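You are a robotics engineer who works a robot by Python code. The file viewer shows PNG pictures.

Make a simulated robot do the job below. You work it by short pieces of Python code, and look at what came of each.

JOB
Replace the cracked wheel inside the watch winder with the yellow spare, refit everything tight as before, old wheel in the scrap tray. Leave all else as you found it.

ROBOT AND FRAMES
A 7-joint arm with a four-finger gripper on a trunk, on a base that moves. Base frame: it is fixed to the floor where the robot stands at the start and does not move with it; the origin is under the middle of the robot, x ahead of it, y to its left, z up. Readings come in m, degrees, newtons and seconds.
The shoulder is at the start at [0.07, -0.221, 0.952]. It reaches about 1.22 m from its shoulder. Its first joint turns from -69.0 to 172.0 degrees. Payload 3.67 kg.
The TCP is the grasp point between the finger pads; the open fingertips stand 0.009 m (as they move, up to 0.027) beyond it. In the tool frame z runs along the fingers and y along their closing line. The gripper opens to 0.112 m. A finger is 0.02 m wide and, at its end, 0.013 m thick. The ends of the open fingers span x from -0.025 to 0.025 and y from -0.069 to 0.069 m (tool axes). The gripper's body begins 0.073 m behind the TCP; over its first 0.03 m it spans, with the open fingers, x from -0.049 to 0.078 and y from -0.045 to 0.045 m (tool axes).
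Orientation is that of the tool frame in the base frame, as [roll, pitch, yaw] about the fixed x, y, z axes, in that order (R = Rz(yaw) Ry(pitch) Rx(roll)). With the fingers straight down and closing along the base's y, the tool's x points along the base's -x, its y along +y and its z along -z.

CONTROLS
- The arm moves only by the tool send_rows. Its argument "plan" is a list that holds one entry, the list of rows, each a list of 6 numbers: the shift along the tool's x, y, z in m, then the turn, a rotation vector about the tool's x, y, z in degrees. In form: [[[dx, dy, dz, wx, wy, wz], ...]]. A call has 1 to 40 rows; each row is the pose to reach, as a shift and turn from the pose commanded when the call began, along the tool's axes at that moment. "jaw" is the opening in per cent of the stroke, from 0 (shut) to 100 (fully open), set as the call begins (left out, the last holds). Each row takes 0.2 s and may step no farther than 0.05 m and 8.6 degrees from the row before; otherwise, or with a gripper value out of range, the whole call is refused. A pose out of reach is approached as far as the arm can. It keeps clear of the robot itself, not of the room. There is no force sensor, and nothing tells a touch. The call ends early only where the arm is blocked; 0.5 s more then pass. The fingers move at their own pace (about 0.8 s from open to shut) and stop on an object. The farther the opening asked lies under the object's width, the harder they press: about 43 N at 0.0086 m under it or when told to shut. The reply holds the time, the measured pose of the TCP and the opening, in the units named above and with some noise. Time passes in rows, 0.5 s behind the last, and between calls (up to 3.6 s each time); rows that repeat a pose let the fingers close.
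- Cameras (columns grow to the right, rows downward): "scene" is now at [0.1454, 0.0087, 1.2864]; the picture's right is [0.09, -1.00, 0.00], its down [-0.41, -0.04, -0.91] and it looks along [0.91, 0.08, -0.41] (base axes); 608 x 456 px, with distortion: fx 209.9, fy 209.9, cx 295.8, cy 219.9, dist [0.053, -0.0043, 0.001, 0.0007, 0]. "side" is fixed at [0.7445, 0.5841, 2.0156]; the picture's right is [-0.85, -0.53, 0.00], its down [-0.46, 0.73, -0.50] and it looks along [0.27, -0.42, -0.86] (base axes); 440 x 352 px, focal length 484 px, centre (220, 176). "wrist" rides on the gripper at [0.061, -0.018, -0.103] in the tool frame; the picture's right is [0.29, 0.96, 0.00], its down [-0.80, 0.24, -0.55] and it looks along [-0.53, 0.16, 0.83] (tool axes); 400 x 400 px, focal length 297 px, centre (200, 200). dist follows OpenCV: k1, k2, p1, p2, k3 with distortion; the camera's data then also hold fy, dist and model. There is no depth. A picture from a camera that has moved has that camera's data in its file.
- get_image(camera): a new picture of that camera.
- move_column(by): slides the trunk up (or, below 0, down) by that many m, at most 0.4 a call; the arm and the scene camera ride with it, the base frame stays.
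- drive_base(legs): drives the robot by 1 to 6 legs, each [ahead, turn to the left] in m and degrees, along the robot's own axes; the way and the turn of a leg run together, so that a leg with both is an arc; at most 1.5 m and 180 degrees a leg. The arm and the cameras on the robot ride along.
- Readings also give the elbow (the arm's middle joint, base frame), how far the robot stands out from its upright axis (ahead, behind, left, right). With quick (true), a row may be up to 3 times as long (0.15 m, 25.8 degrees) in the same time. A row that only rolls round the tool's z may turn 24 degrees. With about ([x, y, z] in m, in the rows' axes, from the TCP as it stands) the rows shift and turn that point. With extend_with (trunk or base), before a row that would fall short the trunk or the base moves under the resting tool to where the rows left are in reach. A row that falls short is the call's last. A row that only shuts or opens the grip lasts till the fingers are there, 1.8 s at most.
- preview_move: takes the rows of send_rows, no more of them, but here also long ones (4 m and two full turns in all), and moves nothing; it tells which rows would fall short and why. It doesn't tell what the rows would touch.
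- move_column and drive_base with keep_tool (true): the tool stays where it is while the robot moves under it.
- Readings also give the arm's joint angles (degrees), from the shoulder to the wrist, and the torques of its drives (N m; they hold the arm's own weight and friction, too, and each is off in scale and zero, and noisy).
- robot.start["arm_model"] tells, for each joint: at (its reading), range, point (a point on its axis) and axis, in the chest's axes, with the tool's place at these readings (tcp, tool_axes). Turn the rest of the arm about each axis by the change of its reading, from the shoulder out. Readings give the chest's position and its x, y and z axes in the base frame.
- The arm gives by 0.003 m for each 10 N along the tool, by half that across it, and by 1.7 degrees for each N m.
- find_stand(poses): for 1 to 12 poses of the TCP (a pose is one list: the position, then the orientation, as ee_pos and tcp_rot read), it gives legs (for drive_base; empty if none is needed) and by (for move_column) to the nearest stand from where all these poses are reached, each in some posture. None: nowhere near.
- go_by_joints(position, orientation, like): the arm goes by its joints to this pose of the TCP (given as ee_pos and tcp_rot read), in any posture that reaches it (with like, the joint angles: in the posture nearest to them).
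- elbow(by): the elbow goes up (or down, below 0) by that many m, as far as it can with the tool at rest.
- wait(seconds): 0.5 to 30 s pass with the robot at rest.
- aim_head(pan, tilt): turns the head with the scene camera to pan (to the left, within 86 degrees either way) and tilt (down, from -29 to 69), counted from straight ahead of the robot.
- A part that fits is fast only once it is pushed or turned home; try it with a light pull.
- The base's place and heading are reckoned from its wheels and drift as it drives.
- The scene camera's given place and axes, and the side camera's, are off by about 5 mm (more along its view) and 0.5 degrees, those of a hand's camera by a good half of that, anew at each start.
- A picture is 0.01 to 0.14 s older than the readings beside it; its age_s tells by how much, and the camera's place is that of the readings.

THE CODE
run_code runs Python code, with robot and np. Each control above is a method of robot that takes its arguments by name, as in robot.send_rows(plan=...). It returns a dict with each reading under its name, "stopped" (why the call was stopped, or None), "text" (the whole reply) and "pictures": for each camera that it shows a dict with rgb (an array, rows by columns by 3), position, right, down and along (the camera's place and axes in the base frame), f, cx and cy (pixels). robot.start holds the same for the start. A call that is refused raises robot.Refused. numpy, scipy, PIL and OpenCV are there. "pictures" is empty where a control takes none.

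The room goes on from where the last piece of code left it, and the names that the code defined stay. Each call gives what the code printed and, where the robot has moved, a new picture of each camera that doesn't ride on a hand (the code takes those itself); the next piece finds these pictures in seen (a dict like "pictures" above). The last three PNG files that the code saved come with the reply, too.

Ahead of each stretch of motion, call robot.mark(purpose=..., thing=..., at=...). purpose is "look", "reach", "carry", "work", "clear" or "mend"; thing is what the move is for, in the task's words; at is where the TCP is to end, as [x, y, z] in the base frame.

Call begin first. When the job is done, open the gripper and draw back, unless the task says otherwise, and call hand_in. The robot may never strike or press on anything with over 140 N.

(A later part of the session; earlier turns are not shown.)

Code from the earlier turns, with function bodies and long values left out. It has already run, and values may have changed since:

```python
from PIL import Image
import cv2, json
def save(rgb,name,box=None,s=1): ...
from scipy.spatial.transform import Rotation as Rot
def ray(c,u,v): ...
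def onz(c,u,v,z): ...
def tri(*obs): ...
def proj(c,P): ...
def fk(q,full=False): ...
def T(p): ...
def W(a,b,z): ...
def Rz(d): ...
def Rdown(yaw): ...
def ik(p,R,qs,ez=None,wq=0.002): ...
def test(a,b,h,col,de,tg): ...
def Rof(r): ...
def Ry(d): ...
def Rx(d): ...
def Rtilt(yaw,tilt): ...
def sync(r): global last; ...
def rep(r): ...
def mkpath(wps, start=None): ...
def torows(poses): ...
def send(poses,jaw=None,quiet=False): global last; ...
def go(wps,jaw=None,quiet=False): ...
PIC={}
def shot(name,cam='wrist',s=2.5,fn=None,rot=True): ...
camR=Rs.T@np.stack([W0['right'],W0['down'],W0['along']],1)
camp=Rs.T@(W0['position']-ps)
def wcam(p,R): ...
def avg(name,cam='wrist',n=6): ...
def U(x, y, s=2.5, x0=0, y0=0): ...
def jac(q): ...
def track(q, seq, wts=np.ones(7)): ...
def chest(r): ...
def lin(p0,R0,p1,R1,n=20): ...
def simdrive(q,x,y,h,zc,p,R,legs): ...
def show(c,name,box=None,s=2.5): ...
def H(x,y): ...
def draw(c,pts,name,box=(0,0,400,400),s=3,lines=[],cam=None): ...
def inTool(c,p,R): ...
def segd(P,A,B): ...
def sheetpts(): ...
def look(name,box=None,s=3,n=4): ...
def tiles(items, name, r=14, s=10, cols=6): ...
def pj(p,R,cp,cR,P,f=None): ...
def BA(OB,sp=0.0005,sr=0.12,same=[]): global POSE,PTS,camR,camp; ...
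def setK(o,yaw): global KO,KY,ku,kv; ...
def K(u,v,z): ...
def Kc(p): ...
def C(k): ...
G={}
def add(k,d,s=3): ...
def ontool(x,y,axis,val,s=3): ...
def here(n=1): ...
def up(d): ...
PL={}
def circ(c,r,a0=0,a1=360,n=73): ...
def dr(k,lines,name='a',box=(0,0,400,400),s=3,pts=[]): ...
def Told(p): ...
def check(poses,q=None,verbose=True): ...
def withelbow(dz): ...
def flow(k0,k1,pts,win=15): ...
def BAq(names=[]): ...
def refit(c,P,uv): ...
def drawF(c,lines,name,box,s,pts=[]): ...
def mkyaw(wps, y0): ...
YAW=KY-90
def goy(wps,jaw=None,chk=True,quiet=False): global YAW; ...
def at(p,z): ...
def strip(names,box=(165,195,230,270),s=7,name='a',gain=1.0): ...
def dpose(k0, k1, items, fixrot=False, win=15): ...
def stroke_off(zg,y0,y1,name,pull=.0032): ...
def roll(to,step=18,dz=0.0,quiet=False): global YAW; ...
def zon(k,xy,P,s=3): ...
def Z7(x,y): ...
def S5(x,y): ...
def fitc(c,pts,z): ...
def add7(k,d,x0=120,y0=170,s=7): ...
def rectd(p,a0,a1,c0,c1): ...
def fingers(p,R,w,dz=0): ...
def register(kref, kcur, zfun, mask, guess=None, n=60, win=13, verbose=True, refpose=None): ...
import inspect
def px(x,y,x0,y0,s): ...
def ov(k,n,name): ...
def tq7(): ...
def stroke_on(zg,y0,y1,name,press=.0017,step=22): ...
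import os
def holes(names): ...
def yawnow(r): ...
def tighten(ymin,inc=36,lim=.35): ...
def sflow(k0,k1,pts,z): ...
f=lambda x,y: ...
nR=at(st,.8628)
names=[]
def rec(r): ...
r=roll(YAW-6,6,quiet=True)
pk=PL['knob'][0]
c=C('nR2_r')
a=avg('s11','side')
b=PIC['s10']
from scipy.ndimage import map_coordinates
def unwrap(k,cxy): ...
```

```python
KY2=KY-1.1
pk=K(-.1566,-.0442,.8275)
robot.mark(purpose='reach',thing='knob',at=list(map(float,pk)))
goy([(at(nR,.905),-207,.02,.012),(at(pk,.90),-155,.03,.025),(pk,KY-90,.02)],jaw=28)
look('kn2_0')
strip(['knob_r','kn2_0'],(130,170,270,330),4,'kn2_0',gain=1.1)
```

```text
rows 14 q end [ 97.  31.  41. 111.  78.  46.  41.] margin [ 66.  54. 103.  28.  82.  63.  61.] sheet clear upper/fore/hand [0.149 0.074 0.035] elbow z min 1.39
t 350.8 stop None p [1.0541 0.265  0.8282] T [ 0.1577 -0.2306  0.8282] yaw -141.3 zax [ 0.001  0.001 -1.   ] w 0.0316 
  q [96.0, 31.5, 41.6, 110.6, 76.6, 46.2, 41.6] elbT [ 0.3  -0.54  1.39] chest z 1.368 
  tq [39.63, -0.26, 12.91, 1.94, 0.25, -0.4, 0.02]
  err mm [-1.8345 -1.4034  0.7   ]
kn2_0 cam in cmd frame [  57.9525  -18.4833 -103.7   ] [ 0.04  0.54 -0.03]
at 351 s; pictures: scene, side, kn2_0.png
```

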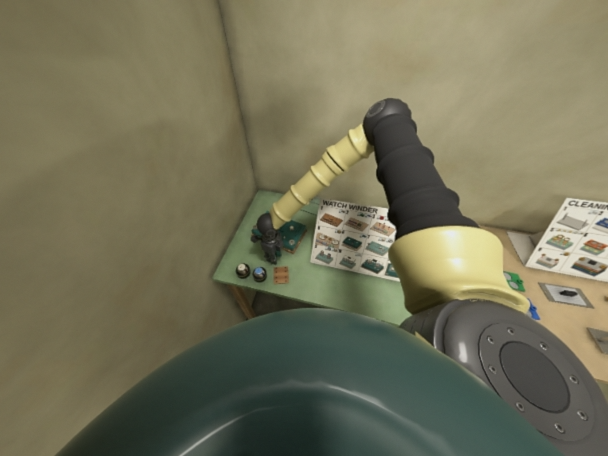

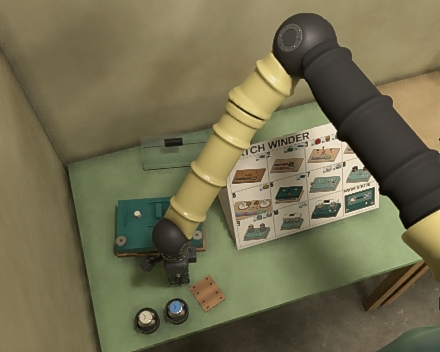

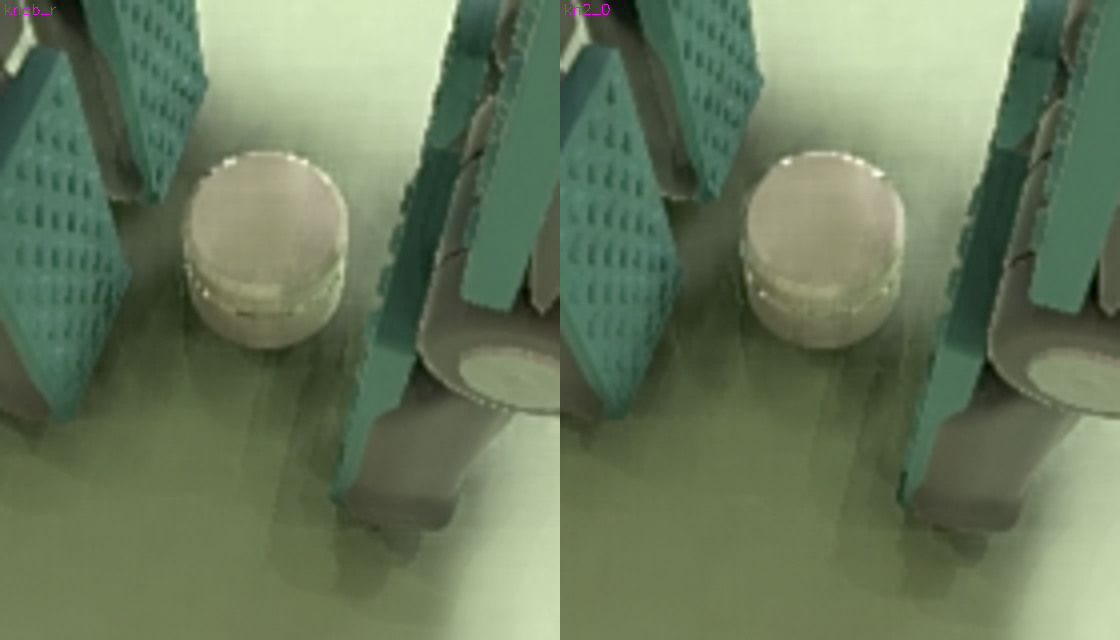

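```python
send(here(1),jaw=7)
ks=K(-.0665,-.0537,.877)
robot.mark(purpose='carry',thing='knob',at=list(map(float,ks)))
goy([(at(pk,.912),KY-90,.03,.03),(at(ks,.915),KY2-90,.03)])
look('kn2_u')
def ovk(k,n,name):
    p,R=PIC[k]['cmd']
    L=[circ(at(n,.848),.0048),circ(at(n,.848),.003),circ(at(n,.859),.003),circ(p-[0,0,.014],.009),circ(p-[0,0,.028],.009)]
    dr(k,L,name,(170,195,225,290),8)
    return np.array(Image.open(name+'.png'))
A=ovk('knob_u',G['knob'][0],'a');B=ovk('kn2_u',ks,'a');strip(['kn2_u'],(170,195,225,290),8,'a',1.8);Cc=np.array(Image.open('a.png'))
Image.fromarray(np.hstack([A,B,Cc])).save('a.png')
```

```text
t 351.4 stop None p [1.0542 0.2647 0.8277] T [ 0.1579 -0.2307  0.8277] yaw -141.3 zax [ 0.001  0.001 -1.   ] w 0.0151 
  q [96.0, 31.6, 41.6, 110.6, 76.7, 46.1, 41.4] elbT [ 0.3  -0.54  1.39] chest z 1.3677 
  tq [41.78, -1.09, 13.44, 2.24, 0.19, -0.32, 0.07]
  err mm [-1.7345 -1.7034  0.2   ]
rows 7 q end [105.  40.  42. 110.  88.  50.  27.] margin [ 65.  55. 104.  29.  76.  65. 131.] sheet clear upper/fore/hand [0.16  0.11  0.077] elbow z min 1.40
t 353.4 stop None p [1.1042 0.1902 0.9132] T [ 0.2441 -0.2559  0.9132] yaw -142.5 zax [-0.003 -0.002 -1.   ] w 0.0151 
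  q [104.3, 39.6, 41.9, 109.8, 87.7, 50.0, 26.9] elbT [ 0.3  -0.62  1.45] chest z 1.3705 
  tq [40.16, -2.29, 15.28, 0.58, 0.13, -0.34, -0.02]
  err mm [-0.513  0.144 -1.8  ]
kn2_u cam in cmd frame [  59.9208  -18.4919 -102.3   ] [0.07 0.32 0.08]
at 353 s; pictures: scene, side, kn2_u.png, a.png
```

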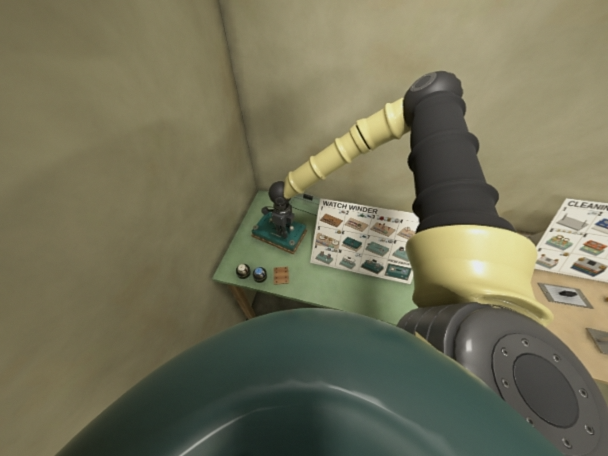

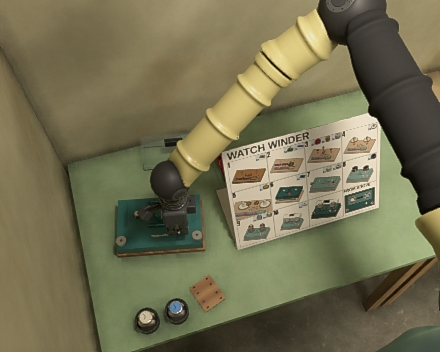

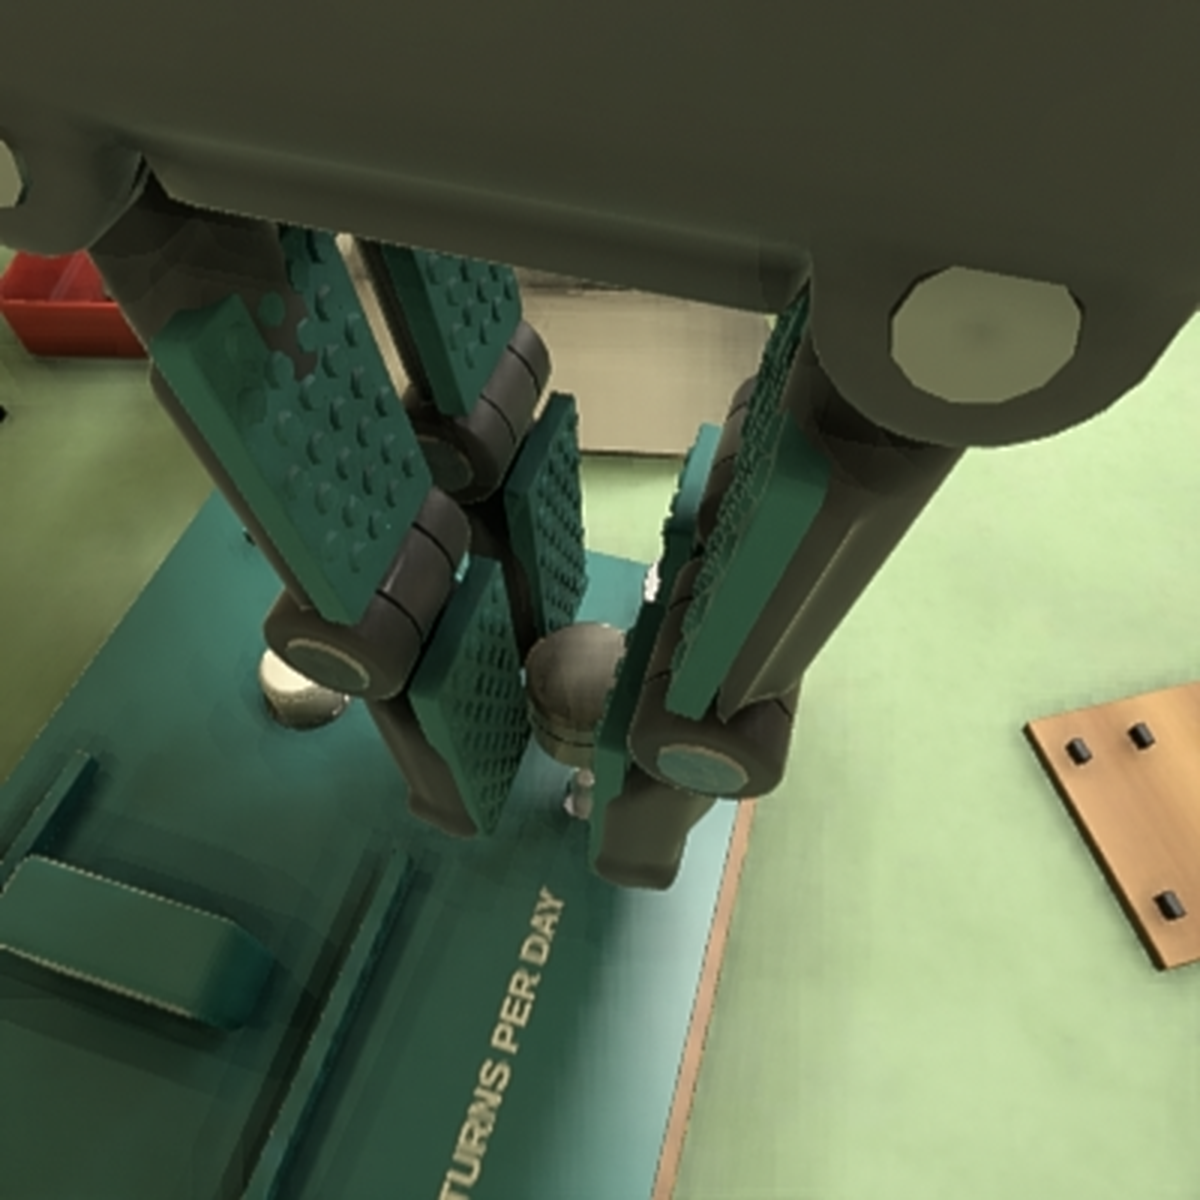

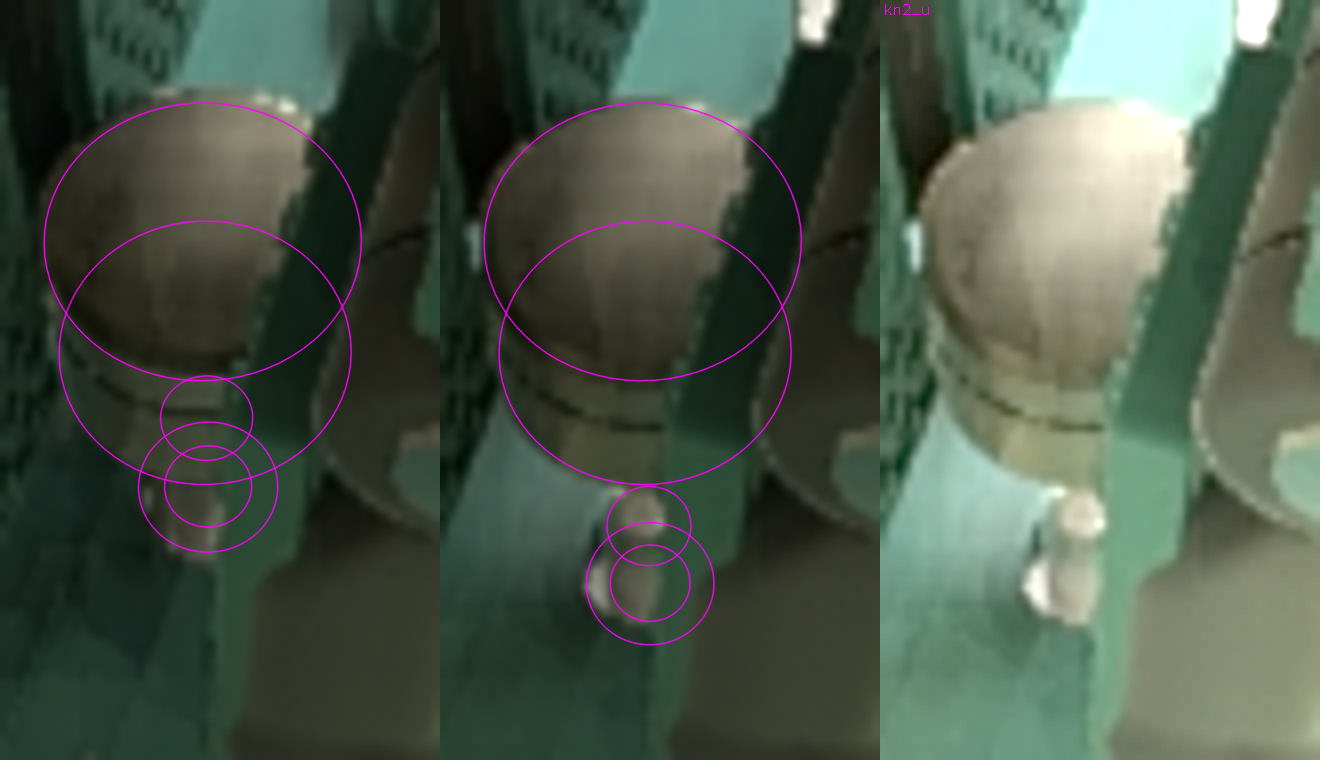

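```python
c=C('kn2_u');p,R=PIC['kn2_u']['cmd']
st=onz(c,*U(202,518,8,170,195),.860);print((R.T@(st-p))[:2]*1000)
ks=at(st,.877)
goy([(at(ks,.894),KY2-90,.008)],chk=False)
look('kn2_v')
A=ovk('knob_u',G['knob'][0],'a');B=ovk('kn2_v',ks,'a');strip(['kn2_v'],(170,195,225,290),8,'a',1.8);Cc=np.array(Image.open('a.png'))
Image.fromarray(np.hstack([A,B,Cc])).save('a.png');os.remove('kn2_v.png')
MKn=[(548,900,.848),(535,950,.848),(515,1020,.848),(495,1090,.848),(470,1160,.848),(402,850,.851),(300,700,.853),(88,755,.851)]
for k in ['knob_g','knob_u','kn2_v']:
    p1,R1=register('kn2_u',k,None,MKn,guess=(PIC[k]['cmd'][0]+(at(ks-G['knob'][0],0) if k!='kn2_v' else 0),Rdown(KY2-90)))
    print(k,'hand at',Kc(p1).round(4))
```

```text
[0.0008 0.471 ]
t 354.7 stop None p [1.1035 0.1883 0.8941] T [ 0.2447 -0.2578  0.8941] yaw -142.4 zax [ 0. -0. -1.] w 0.0151 
  q [102.6, 39.1, 41.4, 108.9, 86.4, 48.6, 27.3] elbT [ 0.3  -0.61  1.43] chest z 1.3705 
  tq [41.72, -1.92, 15.18, 0.43, 0.32, -0.33, -0.08]
  err mm [-1.5004 -1.3828  0.1   ]
kn2_v cam in cmd frame [  57.7027  -17.387  -104.5   ] [ 0.19  0.5  -0.12]
knob_g vs kn2_u off cmd uvz mm [ 0.07 -1.13  0.67] turn [0.04 0.02 0.03] res [ 0.1  0.1  0.   0.1  0.1  0.2 99.5]
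knob_g hand at [-0.066  -0.0548  0.8777]
knob_u vs kn2_u off cmd uvz mm [ 0.77 -1.71  0.98] turn [-0.11 -0.08  0.04] res [0.1 0.1 0.  0.1 0.1 0.  8.5 0.2]
knob_u hand at [-0.0653 -0.0554  0.898 ]
kn2_v vs kn2_u off cmd uvz mm [ 0.2  -1.34  0.49] turn [ 0.04 -0.01  0.15] res [0.1 0.  0.1 0.1 0.1 1.2 8.7 0.2]
kn2_v hand at [-0.0658 -0.0551  0.8945]
at 355 s; pictures: scene, side, a.png
```

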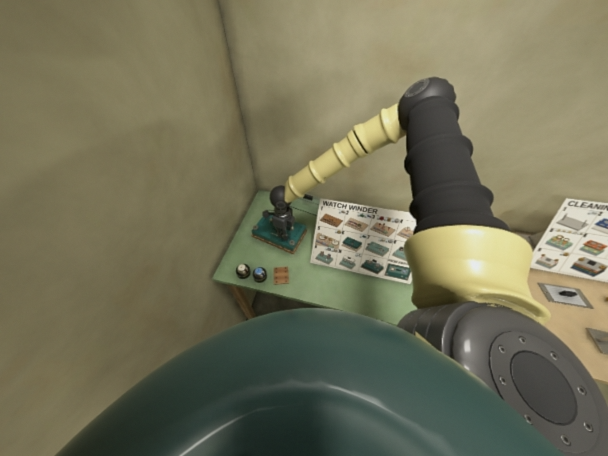

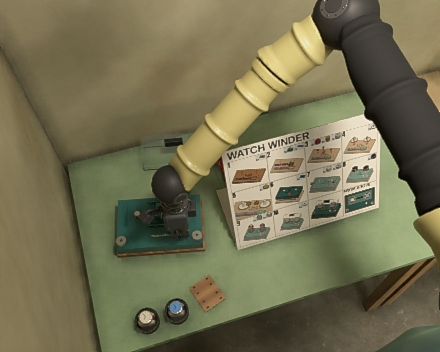

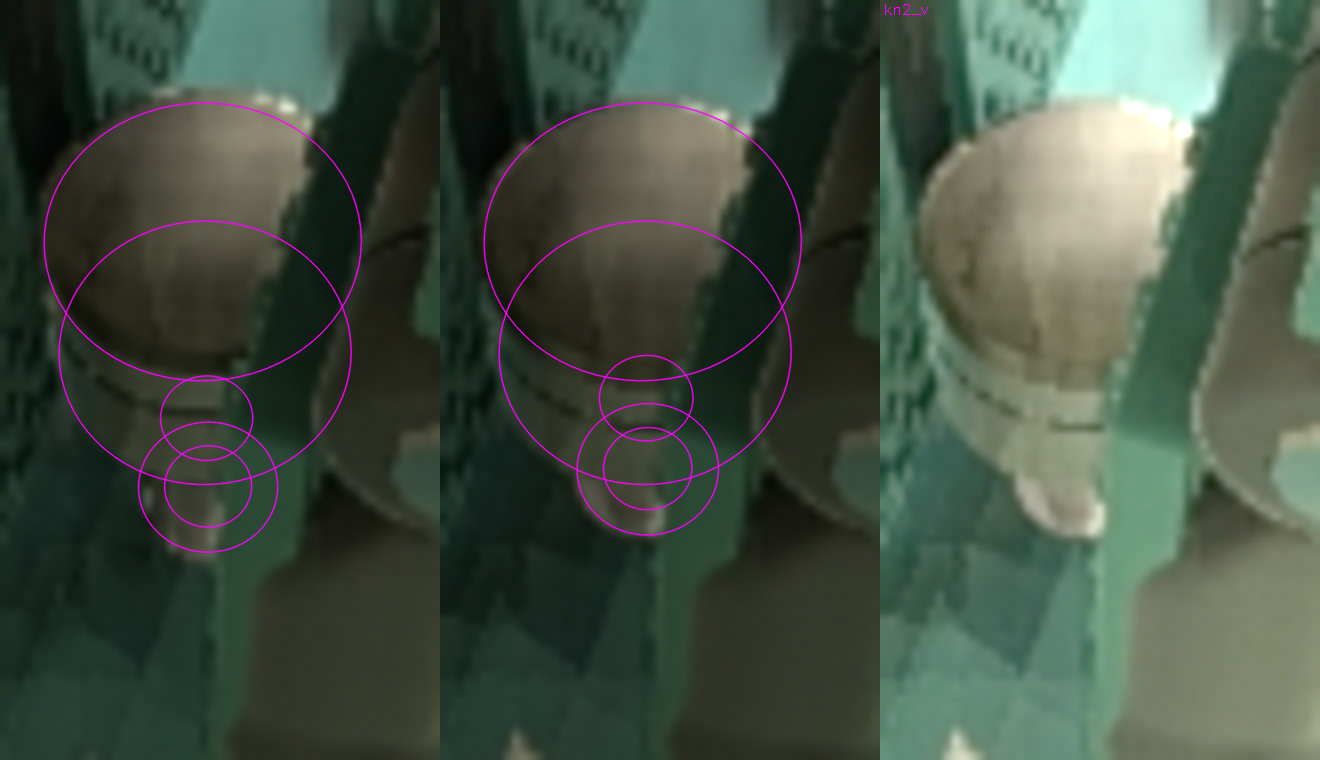

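```python
robot.mark(purpose='work',thing='knob',at=list(map(float,at(ks,.877))))
goy([(at(ks,.882),KY2-90,.003)],chk=False)
look('kn2_w');p1,R1=register('kn2_u','kn2_w',None,MKn[:6]);print(Kc(p1))
if p1[2]<.8842:
    goy([(at(ks,.8735),KY2-90,.003)],chk=False)
    look('kn2_s');p1,R1=register('kn2_u','kn2_s',None,MKn[:6]);print(Kc(p1))
    strip(['knob_g','kn2_w','kn2_s'],(150,190,230,320),6,'a',gain=1.3)
for f in ['kn2_w.png','kn2_s.png']:
    if os.path.exists(f): os.remove(f)
```

```text
t 356.0 stop None p [1.1045 0.1896 0.8809] T [ 0.2447 -0.2562  0.8809] yaw -142.4 zax [ 0. -0. -1.] w 0.0151 
  q [101.5, 38.7, 41.1, 108.1, 85.7, 47.8, 27.5] elbT [ 0.3  -0.61  1.43] chest z 1.3705 
  tq [41.75, -1.59, 14.55, 0.51, 0.2, -0.33, 0.02]
  err mm [-0.5004 -0.0828 -1.1   ]
kn2_w cam in cmd frame [  57.5864  -17.7283 -102.9   ] [ 0.08  0.5  -0.07]
kn2_w vs kn2_u off cmd uvz mm [ 0.34 -1.5   0.12] turn [-0.01  0.02  0.13] res [0.1 0.1 0.1 0.  0.1 2.2]
[-0.0657 -0.0552  0.8821]
t 357.0 stop None p [1.1038 0.1897 0.876 ] T [ 0.2441 -0.2565  0.876 ] yaw -142.4 zax [-0.001  0.001 -1.   ] w 0.0151 
  q [101.0, 38.5, 41.1, 107.6, 85.6, 47.5, 27.4] elbT [ 0.3  -0.6   1.42] chest z 1.3692 
  tq [37.42, -3.26, 12.64, 0.92, 0.15, -0.44, 0.07]
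  err mm [-1.2004  0.0172  2.5   ]
kn2_s cam in cmd frame [  57.7136  -18.3869 -107.2   ] [ 0.18  0.45 -0.02]
kn2_s vs kn2_u off cmd uvz mm [ 0.3  -1.07  3.81] turn [0.06 0.03 0.11] res [0.1 0.1 0.1 0.1 0.2 0.6]
[-0.0657 -0.0548  0.8773]
at 357 s; pictures: scene, side, a.png
```

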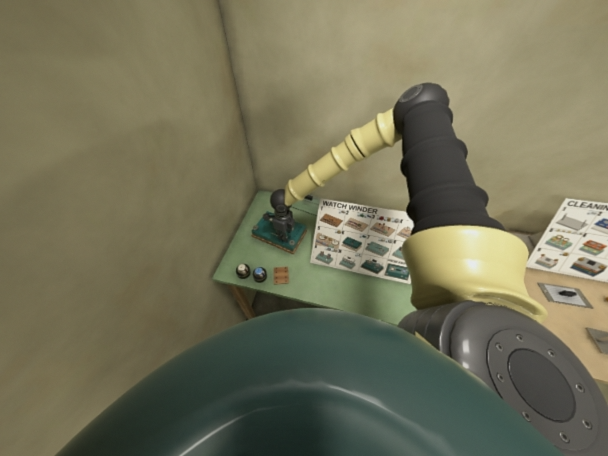

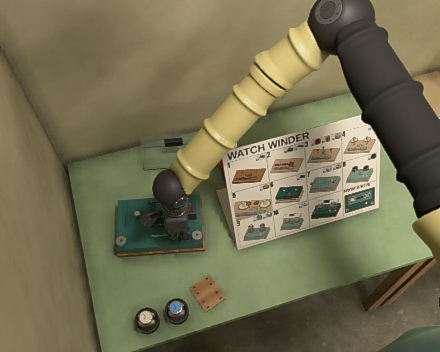

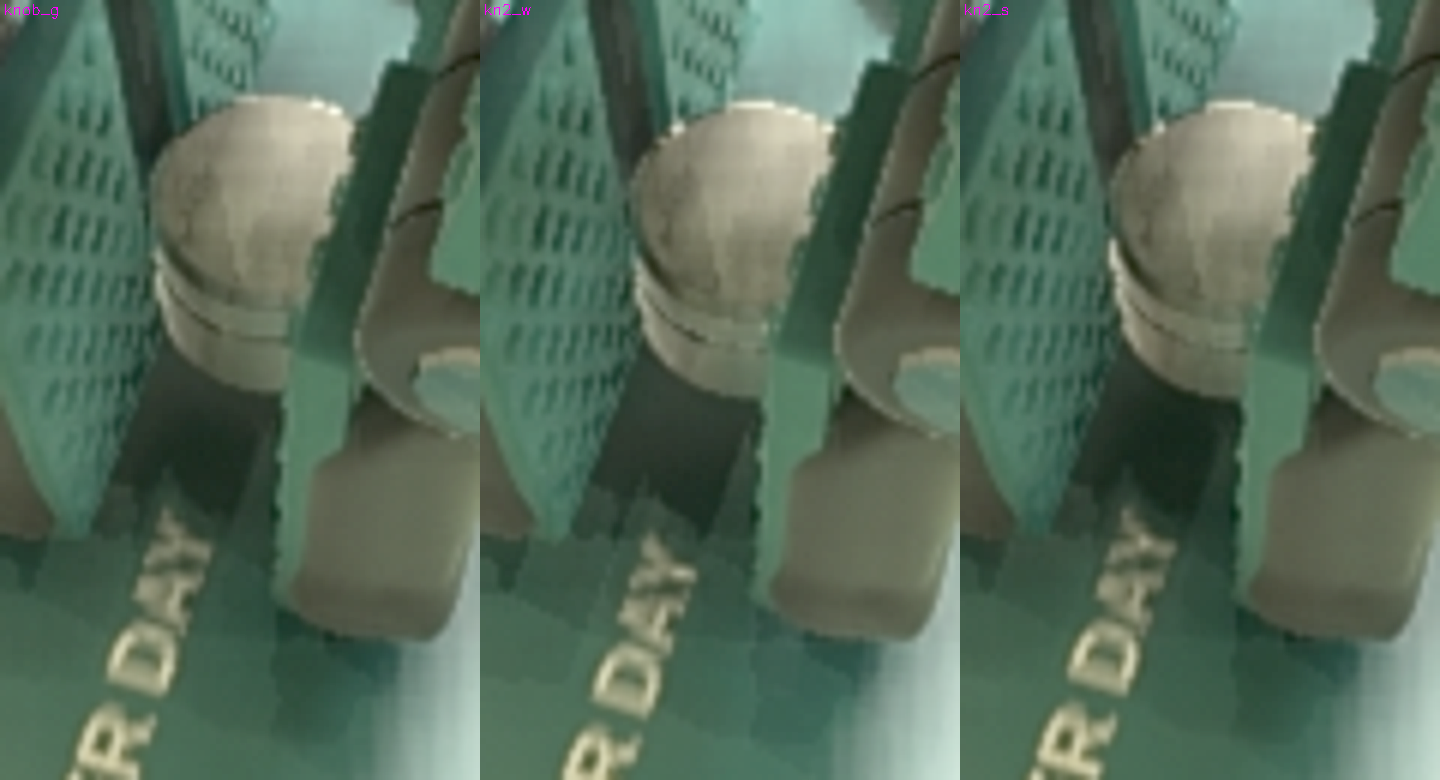

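```python
goy([(at(ks,.879),KY2-90,.004)],chk=False)
look('kn2_p');p1,R1=register('kn2_u','kn2_p',None,MKn[:6]);print(Kc(p1))
strip(['knob_g','kn2_s','kn2_p'],(150,190,230,320),6,'kn2_p',gain=1.3)
```

```text
t 357.6 stop None p [1.1038 0.1896 0.876 ] T [ 0.2441 -0.2566  0.876 ] yaw -142.5 zax [ 0.     0.002 -1.   ] w 0.0151 
  q [101.2, 38.5, 41.1, 107.8, 85.7, 47.5, 27.4] elbT [ 0.3  -0.6   1.42] chest z 1.3702 
  tq [45.22, -0.41, 15.99, 0.0, 0.11, 0.02, 0.03]
  err mm [-1.2004 -0.0828 -3.    ]
kn2_p cam in cmd frame [  57.6712  -18.1674 -101.7   ] [ 0.27  0.43 -0.03]
kn2_p vs kn2_u off cmd uvz mm [ 0.3  -1.06 -1.37] turn [0.   0.02 0.12] res [0.  0.1 0.  0.1 0.  1.8]
[-0.0657 -0.0548  0.8776]
at 358 s; pictures: scene, side, kn2_p.png
```

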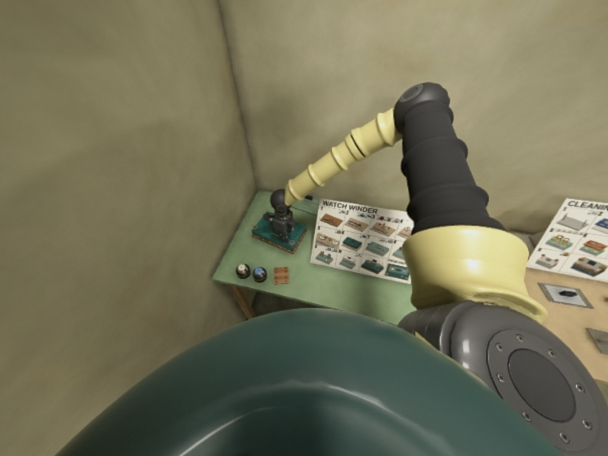

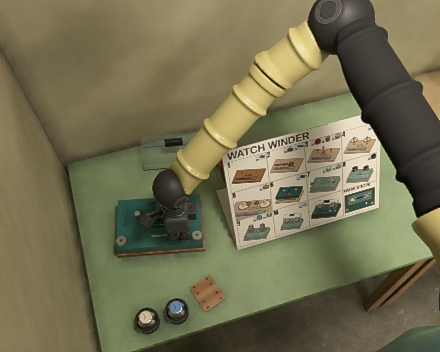

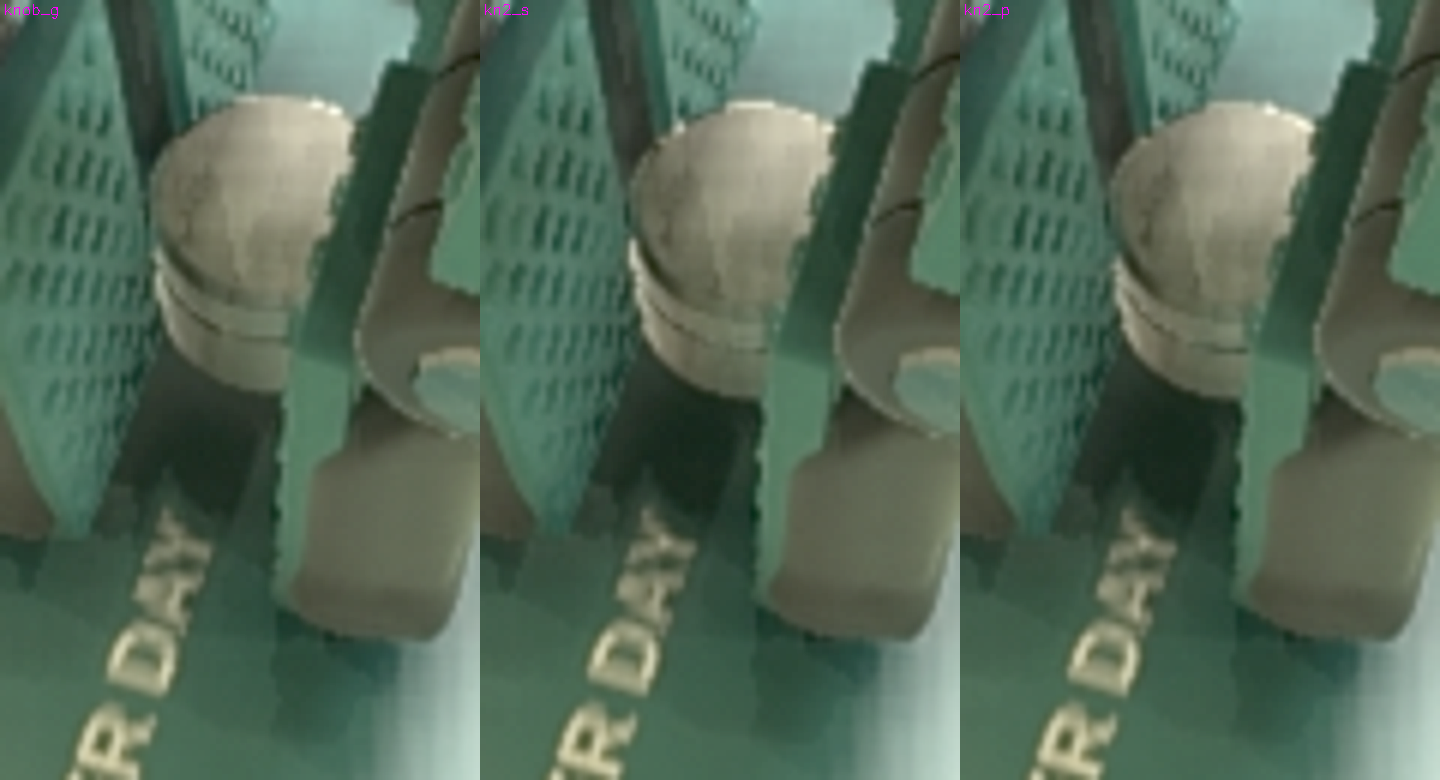

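```python
robot.mark(purpose='clear',thing='knob',at=list(map(float,at(ks,.91))))
send([(at(ks,.877),Rdown(KY2-90))],quiet=True)
send(here(1),jaw=26,quiet=True)
goy([(at(ks,.905),KY2-90,.02)],chk=False);look('kn2_r')
print('shaft R',Kc(onz(C('nR2_u'),*U(989,681,3),.8593)))
print(PL['cupR'],PL['cupL'])
strip(['cupR_0','cupR_g','cupR_u'],(0,100,400,400),1,'a');strip(['cupR_p','cupR_r','v7'],(0,100,400,400),1,'b')
A=np.array(Image.open('a.png'));B=np.array(Image.open('b.png'));Image.fromarray(np.vstack([A,B])).resize((1800,900),Image.BICUBIC).save('a.png');os.remove('b.png')
```

```text
t 359.5 stop None p [1.1031 0.1902 0.9037] T [ 0.2432 -0.2566  0.9037] yaw -142.4 zax [-0.004 -0.001 -1.   ] w 0.0293 
  q [103.7, 39.3, 41.3, 109.4, 87.3, 49.1, 26.8] elbT [ 0.3  -0.61  1.44] chest z 1.3685 
  tq [41.11, -3.3, 14.7, -0.04, 0.27, -0.41, 0.01]
  err mm [-1.9004  0.5172 -1.3   ]
kn2_r cam in cmd frame [  58.5092  -16.1381 -102.9   ] [ 0.12  0.26 -0.02]
shaft R [-0.003  -0.0617  0.8593]
(array([1.0028, 0.3528, 0.8295]), array([[ 0.7816,  0.6238,  0.    ],
       [ 0.6238, -0.7816,  0.    ],
       [ 0.    ,  0.    , -1.    ]])) (array([1.0487, 0.4109, 0.8285]), array([[ 0.7816,  0.6238,  0.    ],
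       [ 0.6238, -0.7816,  0.    ],
       [ 0.    ,  0.    , -1.    ]]))
at 359 s; pictures: scene, side, kn2_r.png, a.png
```

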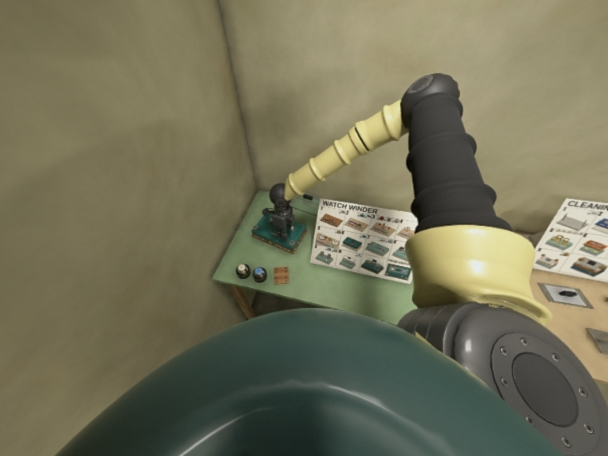

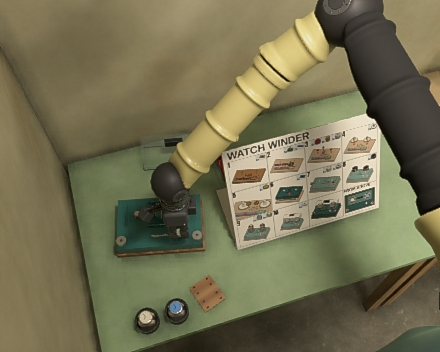

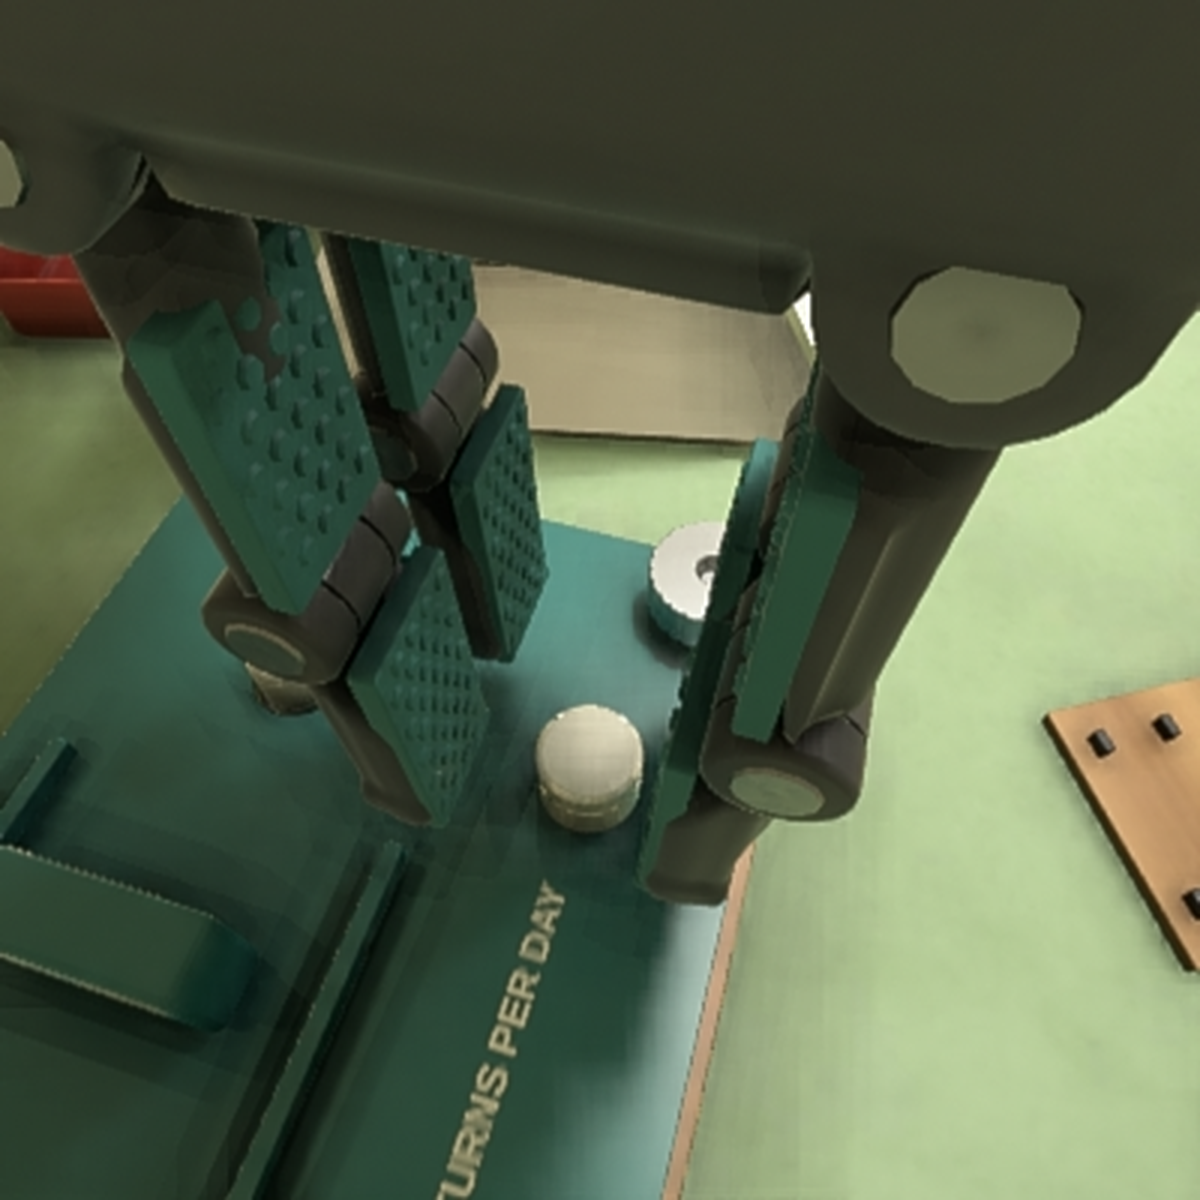

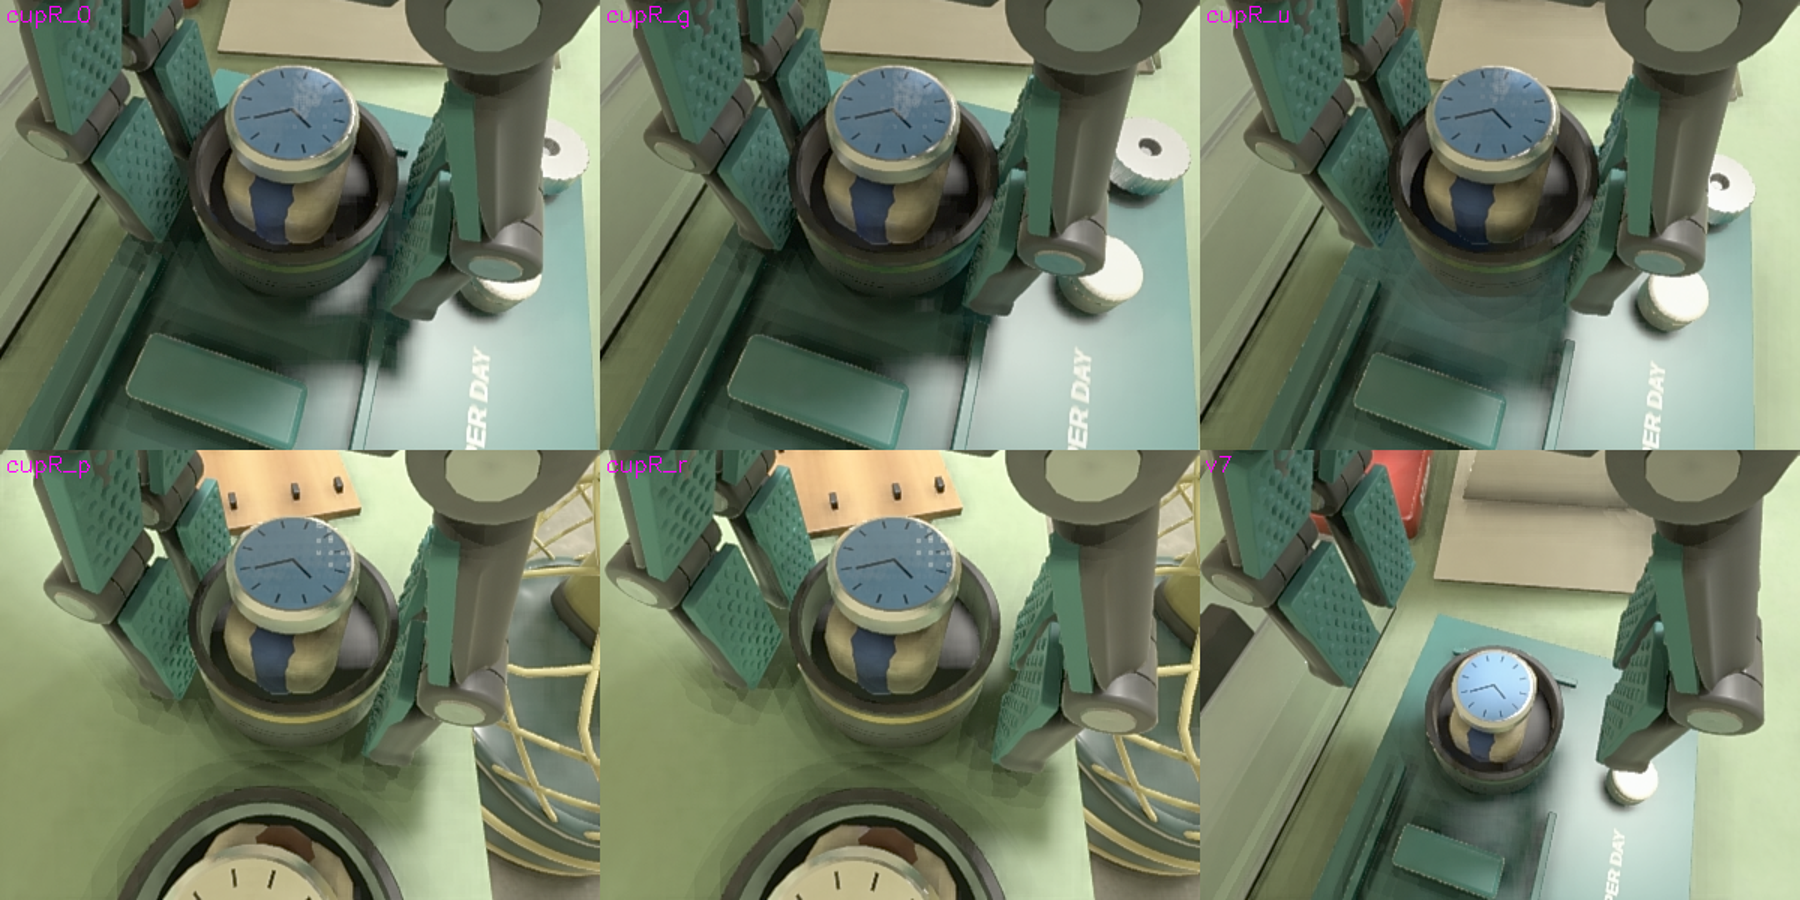

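```python
pr=PL['cupR'][0]
robot.mark(purpose='reach',thing='right cup with the blue watch',at=list(map(float,pr)))
goy([(at(pr,.905),KY-90,.04,.02),(pr,KY-90,.02)],jaw=68)
look('cR2_0')
strip(['cupR_r','cR2_0'],(60,120,340,330),3,'cR2_0')
pts=[(196,178),(175,182),(205,188),(181,162),(220,160),(185,255)]
print((flow('cupR_r','cR2_0',pts)-np.array(pts)).round(2).tolist())
```

```text
rows 10 q end [ 94.  24.  44. 115.  72.  48.  56.] margin [ 66.  47. 102.  25.  78.  64. 116.] sheet clear upper/fore/hand [0.156 0.113 0.083] elbow z min 1.38
t 361.8 stop None p [1.0007 0.3513 0.8288] T [ 0.0614 -0.1985  0.8288] yaw -141.5 zax [ 0. -0. -1.] w 0.0757 
  q [94.2, 23.9, 43.7, 115.0, 71.8, 48.6, 55.7] elbT [ 0.28 -0.47  1.38] chest z 1.3672 
  tq [41.49, 0.6, 14.05, 4.16, 0.17, -0.55, -0.01]
  err mm [-2.1152 -1.5368 -0.7   ]
cR2_0 cam in cmd frame [  57.5409  -18.2572 -104.3   ] [0.12 0.36 0.05]
[[1.33, 0.45], [1.43, 0.4], [1.13, 0.25], [1.25, 0.45], [0.27, 0.03], [1.32, 0.06]]
at 362 s; pictures: scene, side, cR2_0.png
```

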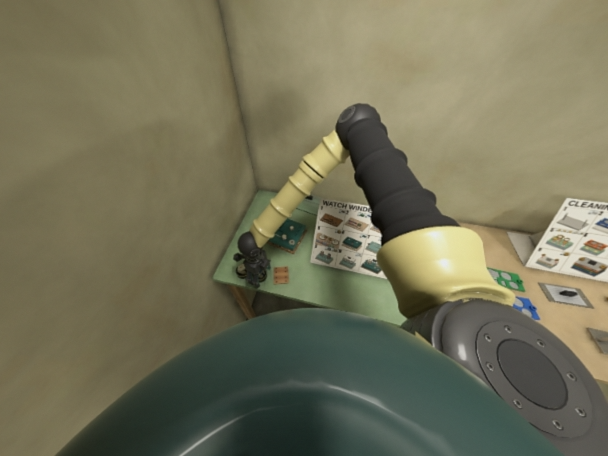

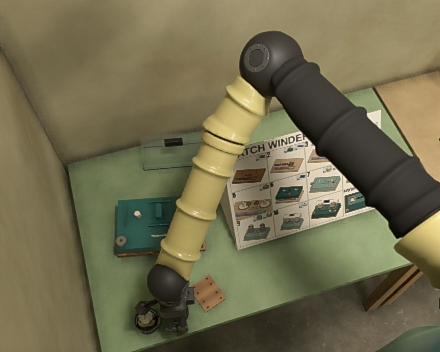

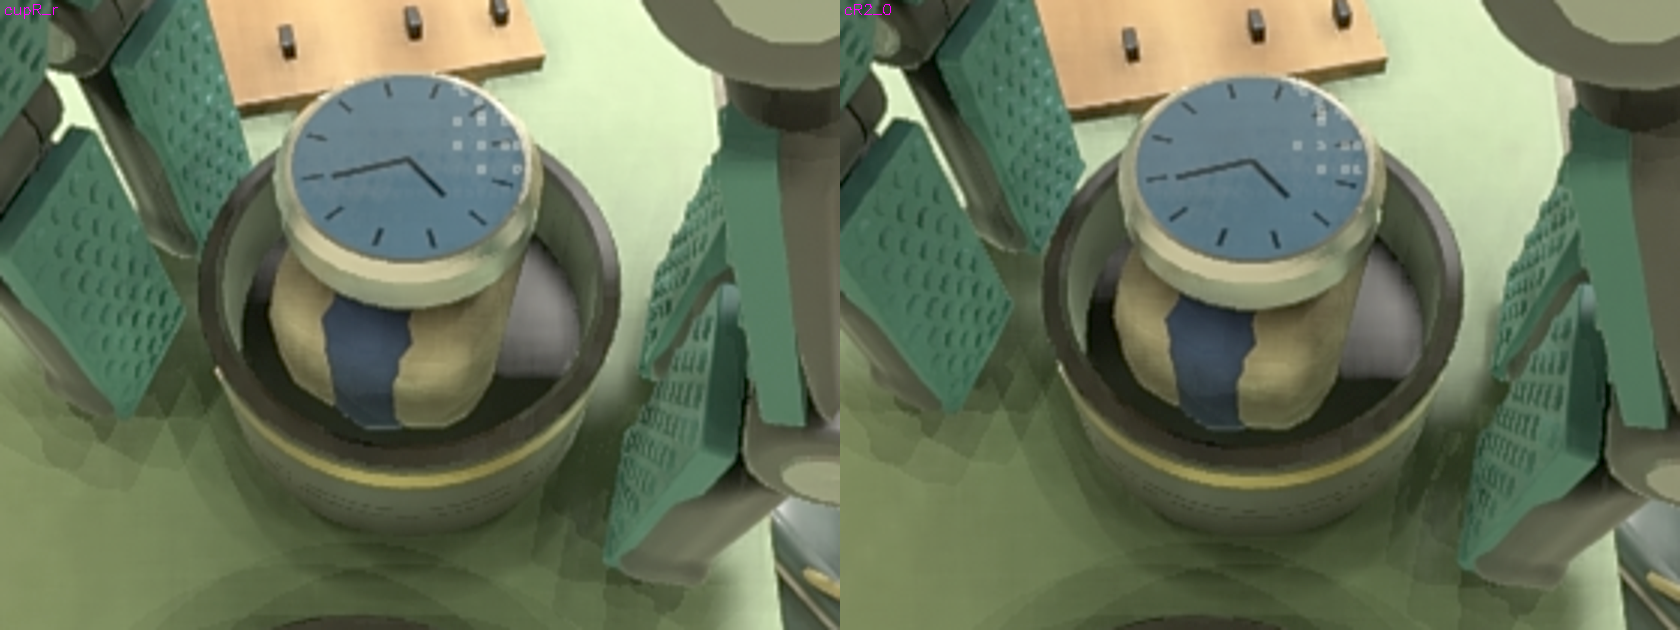

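```python
send(here(1),jaw=43)
gr=K(-.003,-.0606,.880)
robot.mark(purpose='carry',thing='right cup with the blue watch',at=list(map(float,gr)))
goy([(at(pr,.925),KY-90,.025,.035),(at(gr,.925),KY2-90,.035,.015),(at(gr,.902),KY2-90,.015)])
look('cR2_u')
show(PIC['cupR_g'],'a',None,3)
pts=[(196,178),(175,182),(205,188),(181,162),(185,255),(200,282)]
print((flow('cupR_u','cR2_u',pts)-np.array(pts)).round(2).tolist())
print((flow('cupR_g','cupR_u',pts)-np.array(pts)).round(2).tolist())
```

```text
t 362.3 stop None p [1.0008 0.3509 0.8287] T [ 0.0617 -0.1988  0.8287] yaw -141.6 zax [ 0. -0. -1.] w 0.0568 
  q [94.2, 24.0, 43.7, 115.0, 71.8, 48.6, 55.7] elbT [ 0.28 -0.48  1.38] chest z 1.3672 
  tq [40.92, -0.38, 13.59, 3.62, 0.1, -0.28, 0.07]
  err mm [-2.0152 -1.9368 -0.8   ]
rows 14 q end [104.  42.  41. 104.  91.  49.  17.] margin [ 64.  47. 101.  24.  72.  64. 117.] sheet clear upper/fore/hand [0.164 0.075 0.058] elbow z min 1.39
t 366.0 stop None p [1.1373 0.1351 0.9013] T [ 0.3048 -0.277   0.9013] yaw -142.4 zax [ 0.002 -0.    -1.   ] w 0.0568 
  q [104.0, 42.3, 40.9, 104.4, 91.3, 49.2, 17.4] elbT [ 0.3  -0.64  1.44] chest z 1.365 
  tq [42.28, -3.3, 16.34, -0.71, 0.26, -0.5, -0.04]
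  err mm [-1.6308 -1.0208 -0.7   ]
cR2_u cam in cmd frame [  58.0445  -18.2111 -104.    ] [0.05 0.67 0.  ]
[[-0.26, -0.15], [-0.24, -0.1], [-0.32, -0.3], [0.05, 0.09], [0.21, -0.13], [-6.01, 0.23]]
[[0.28, -0.29], [-0.11, 0.05], [0.1, 0.11], [4.52, -3.92], [0.52, -2.19], [-283.5, 40.24]]
at 366 s; pictures: scene, side, cR2_u.png, a.png
```

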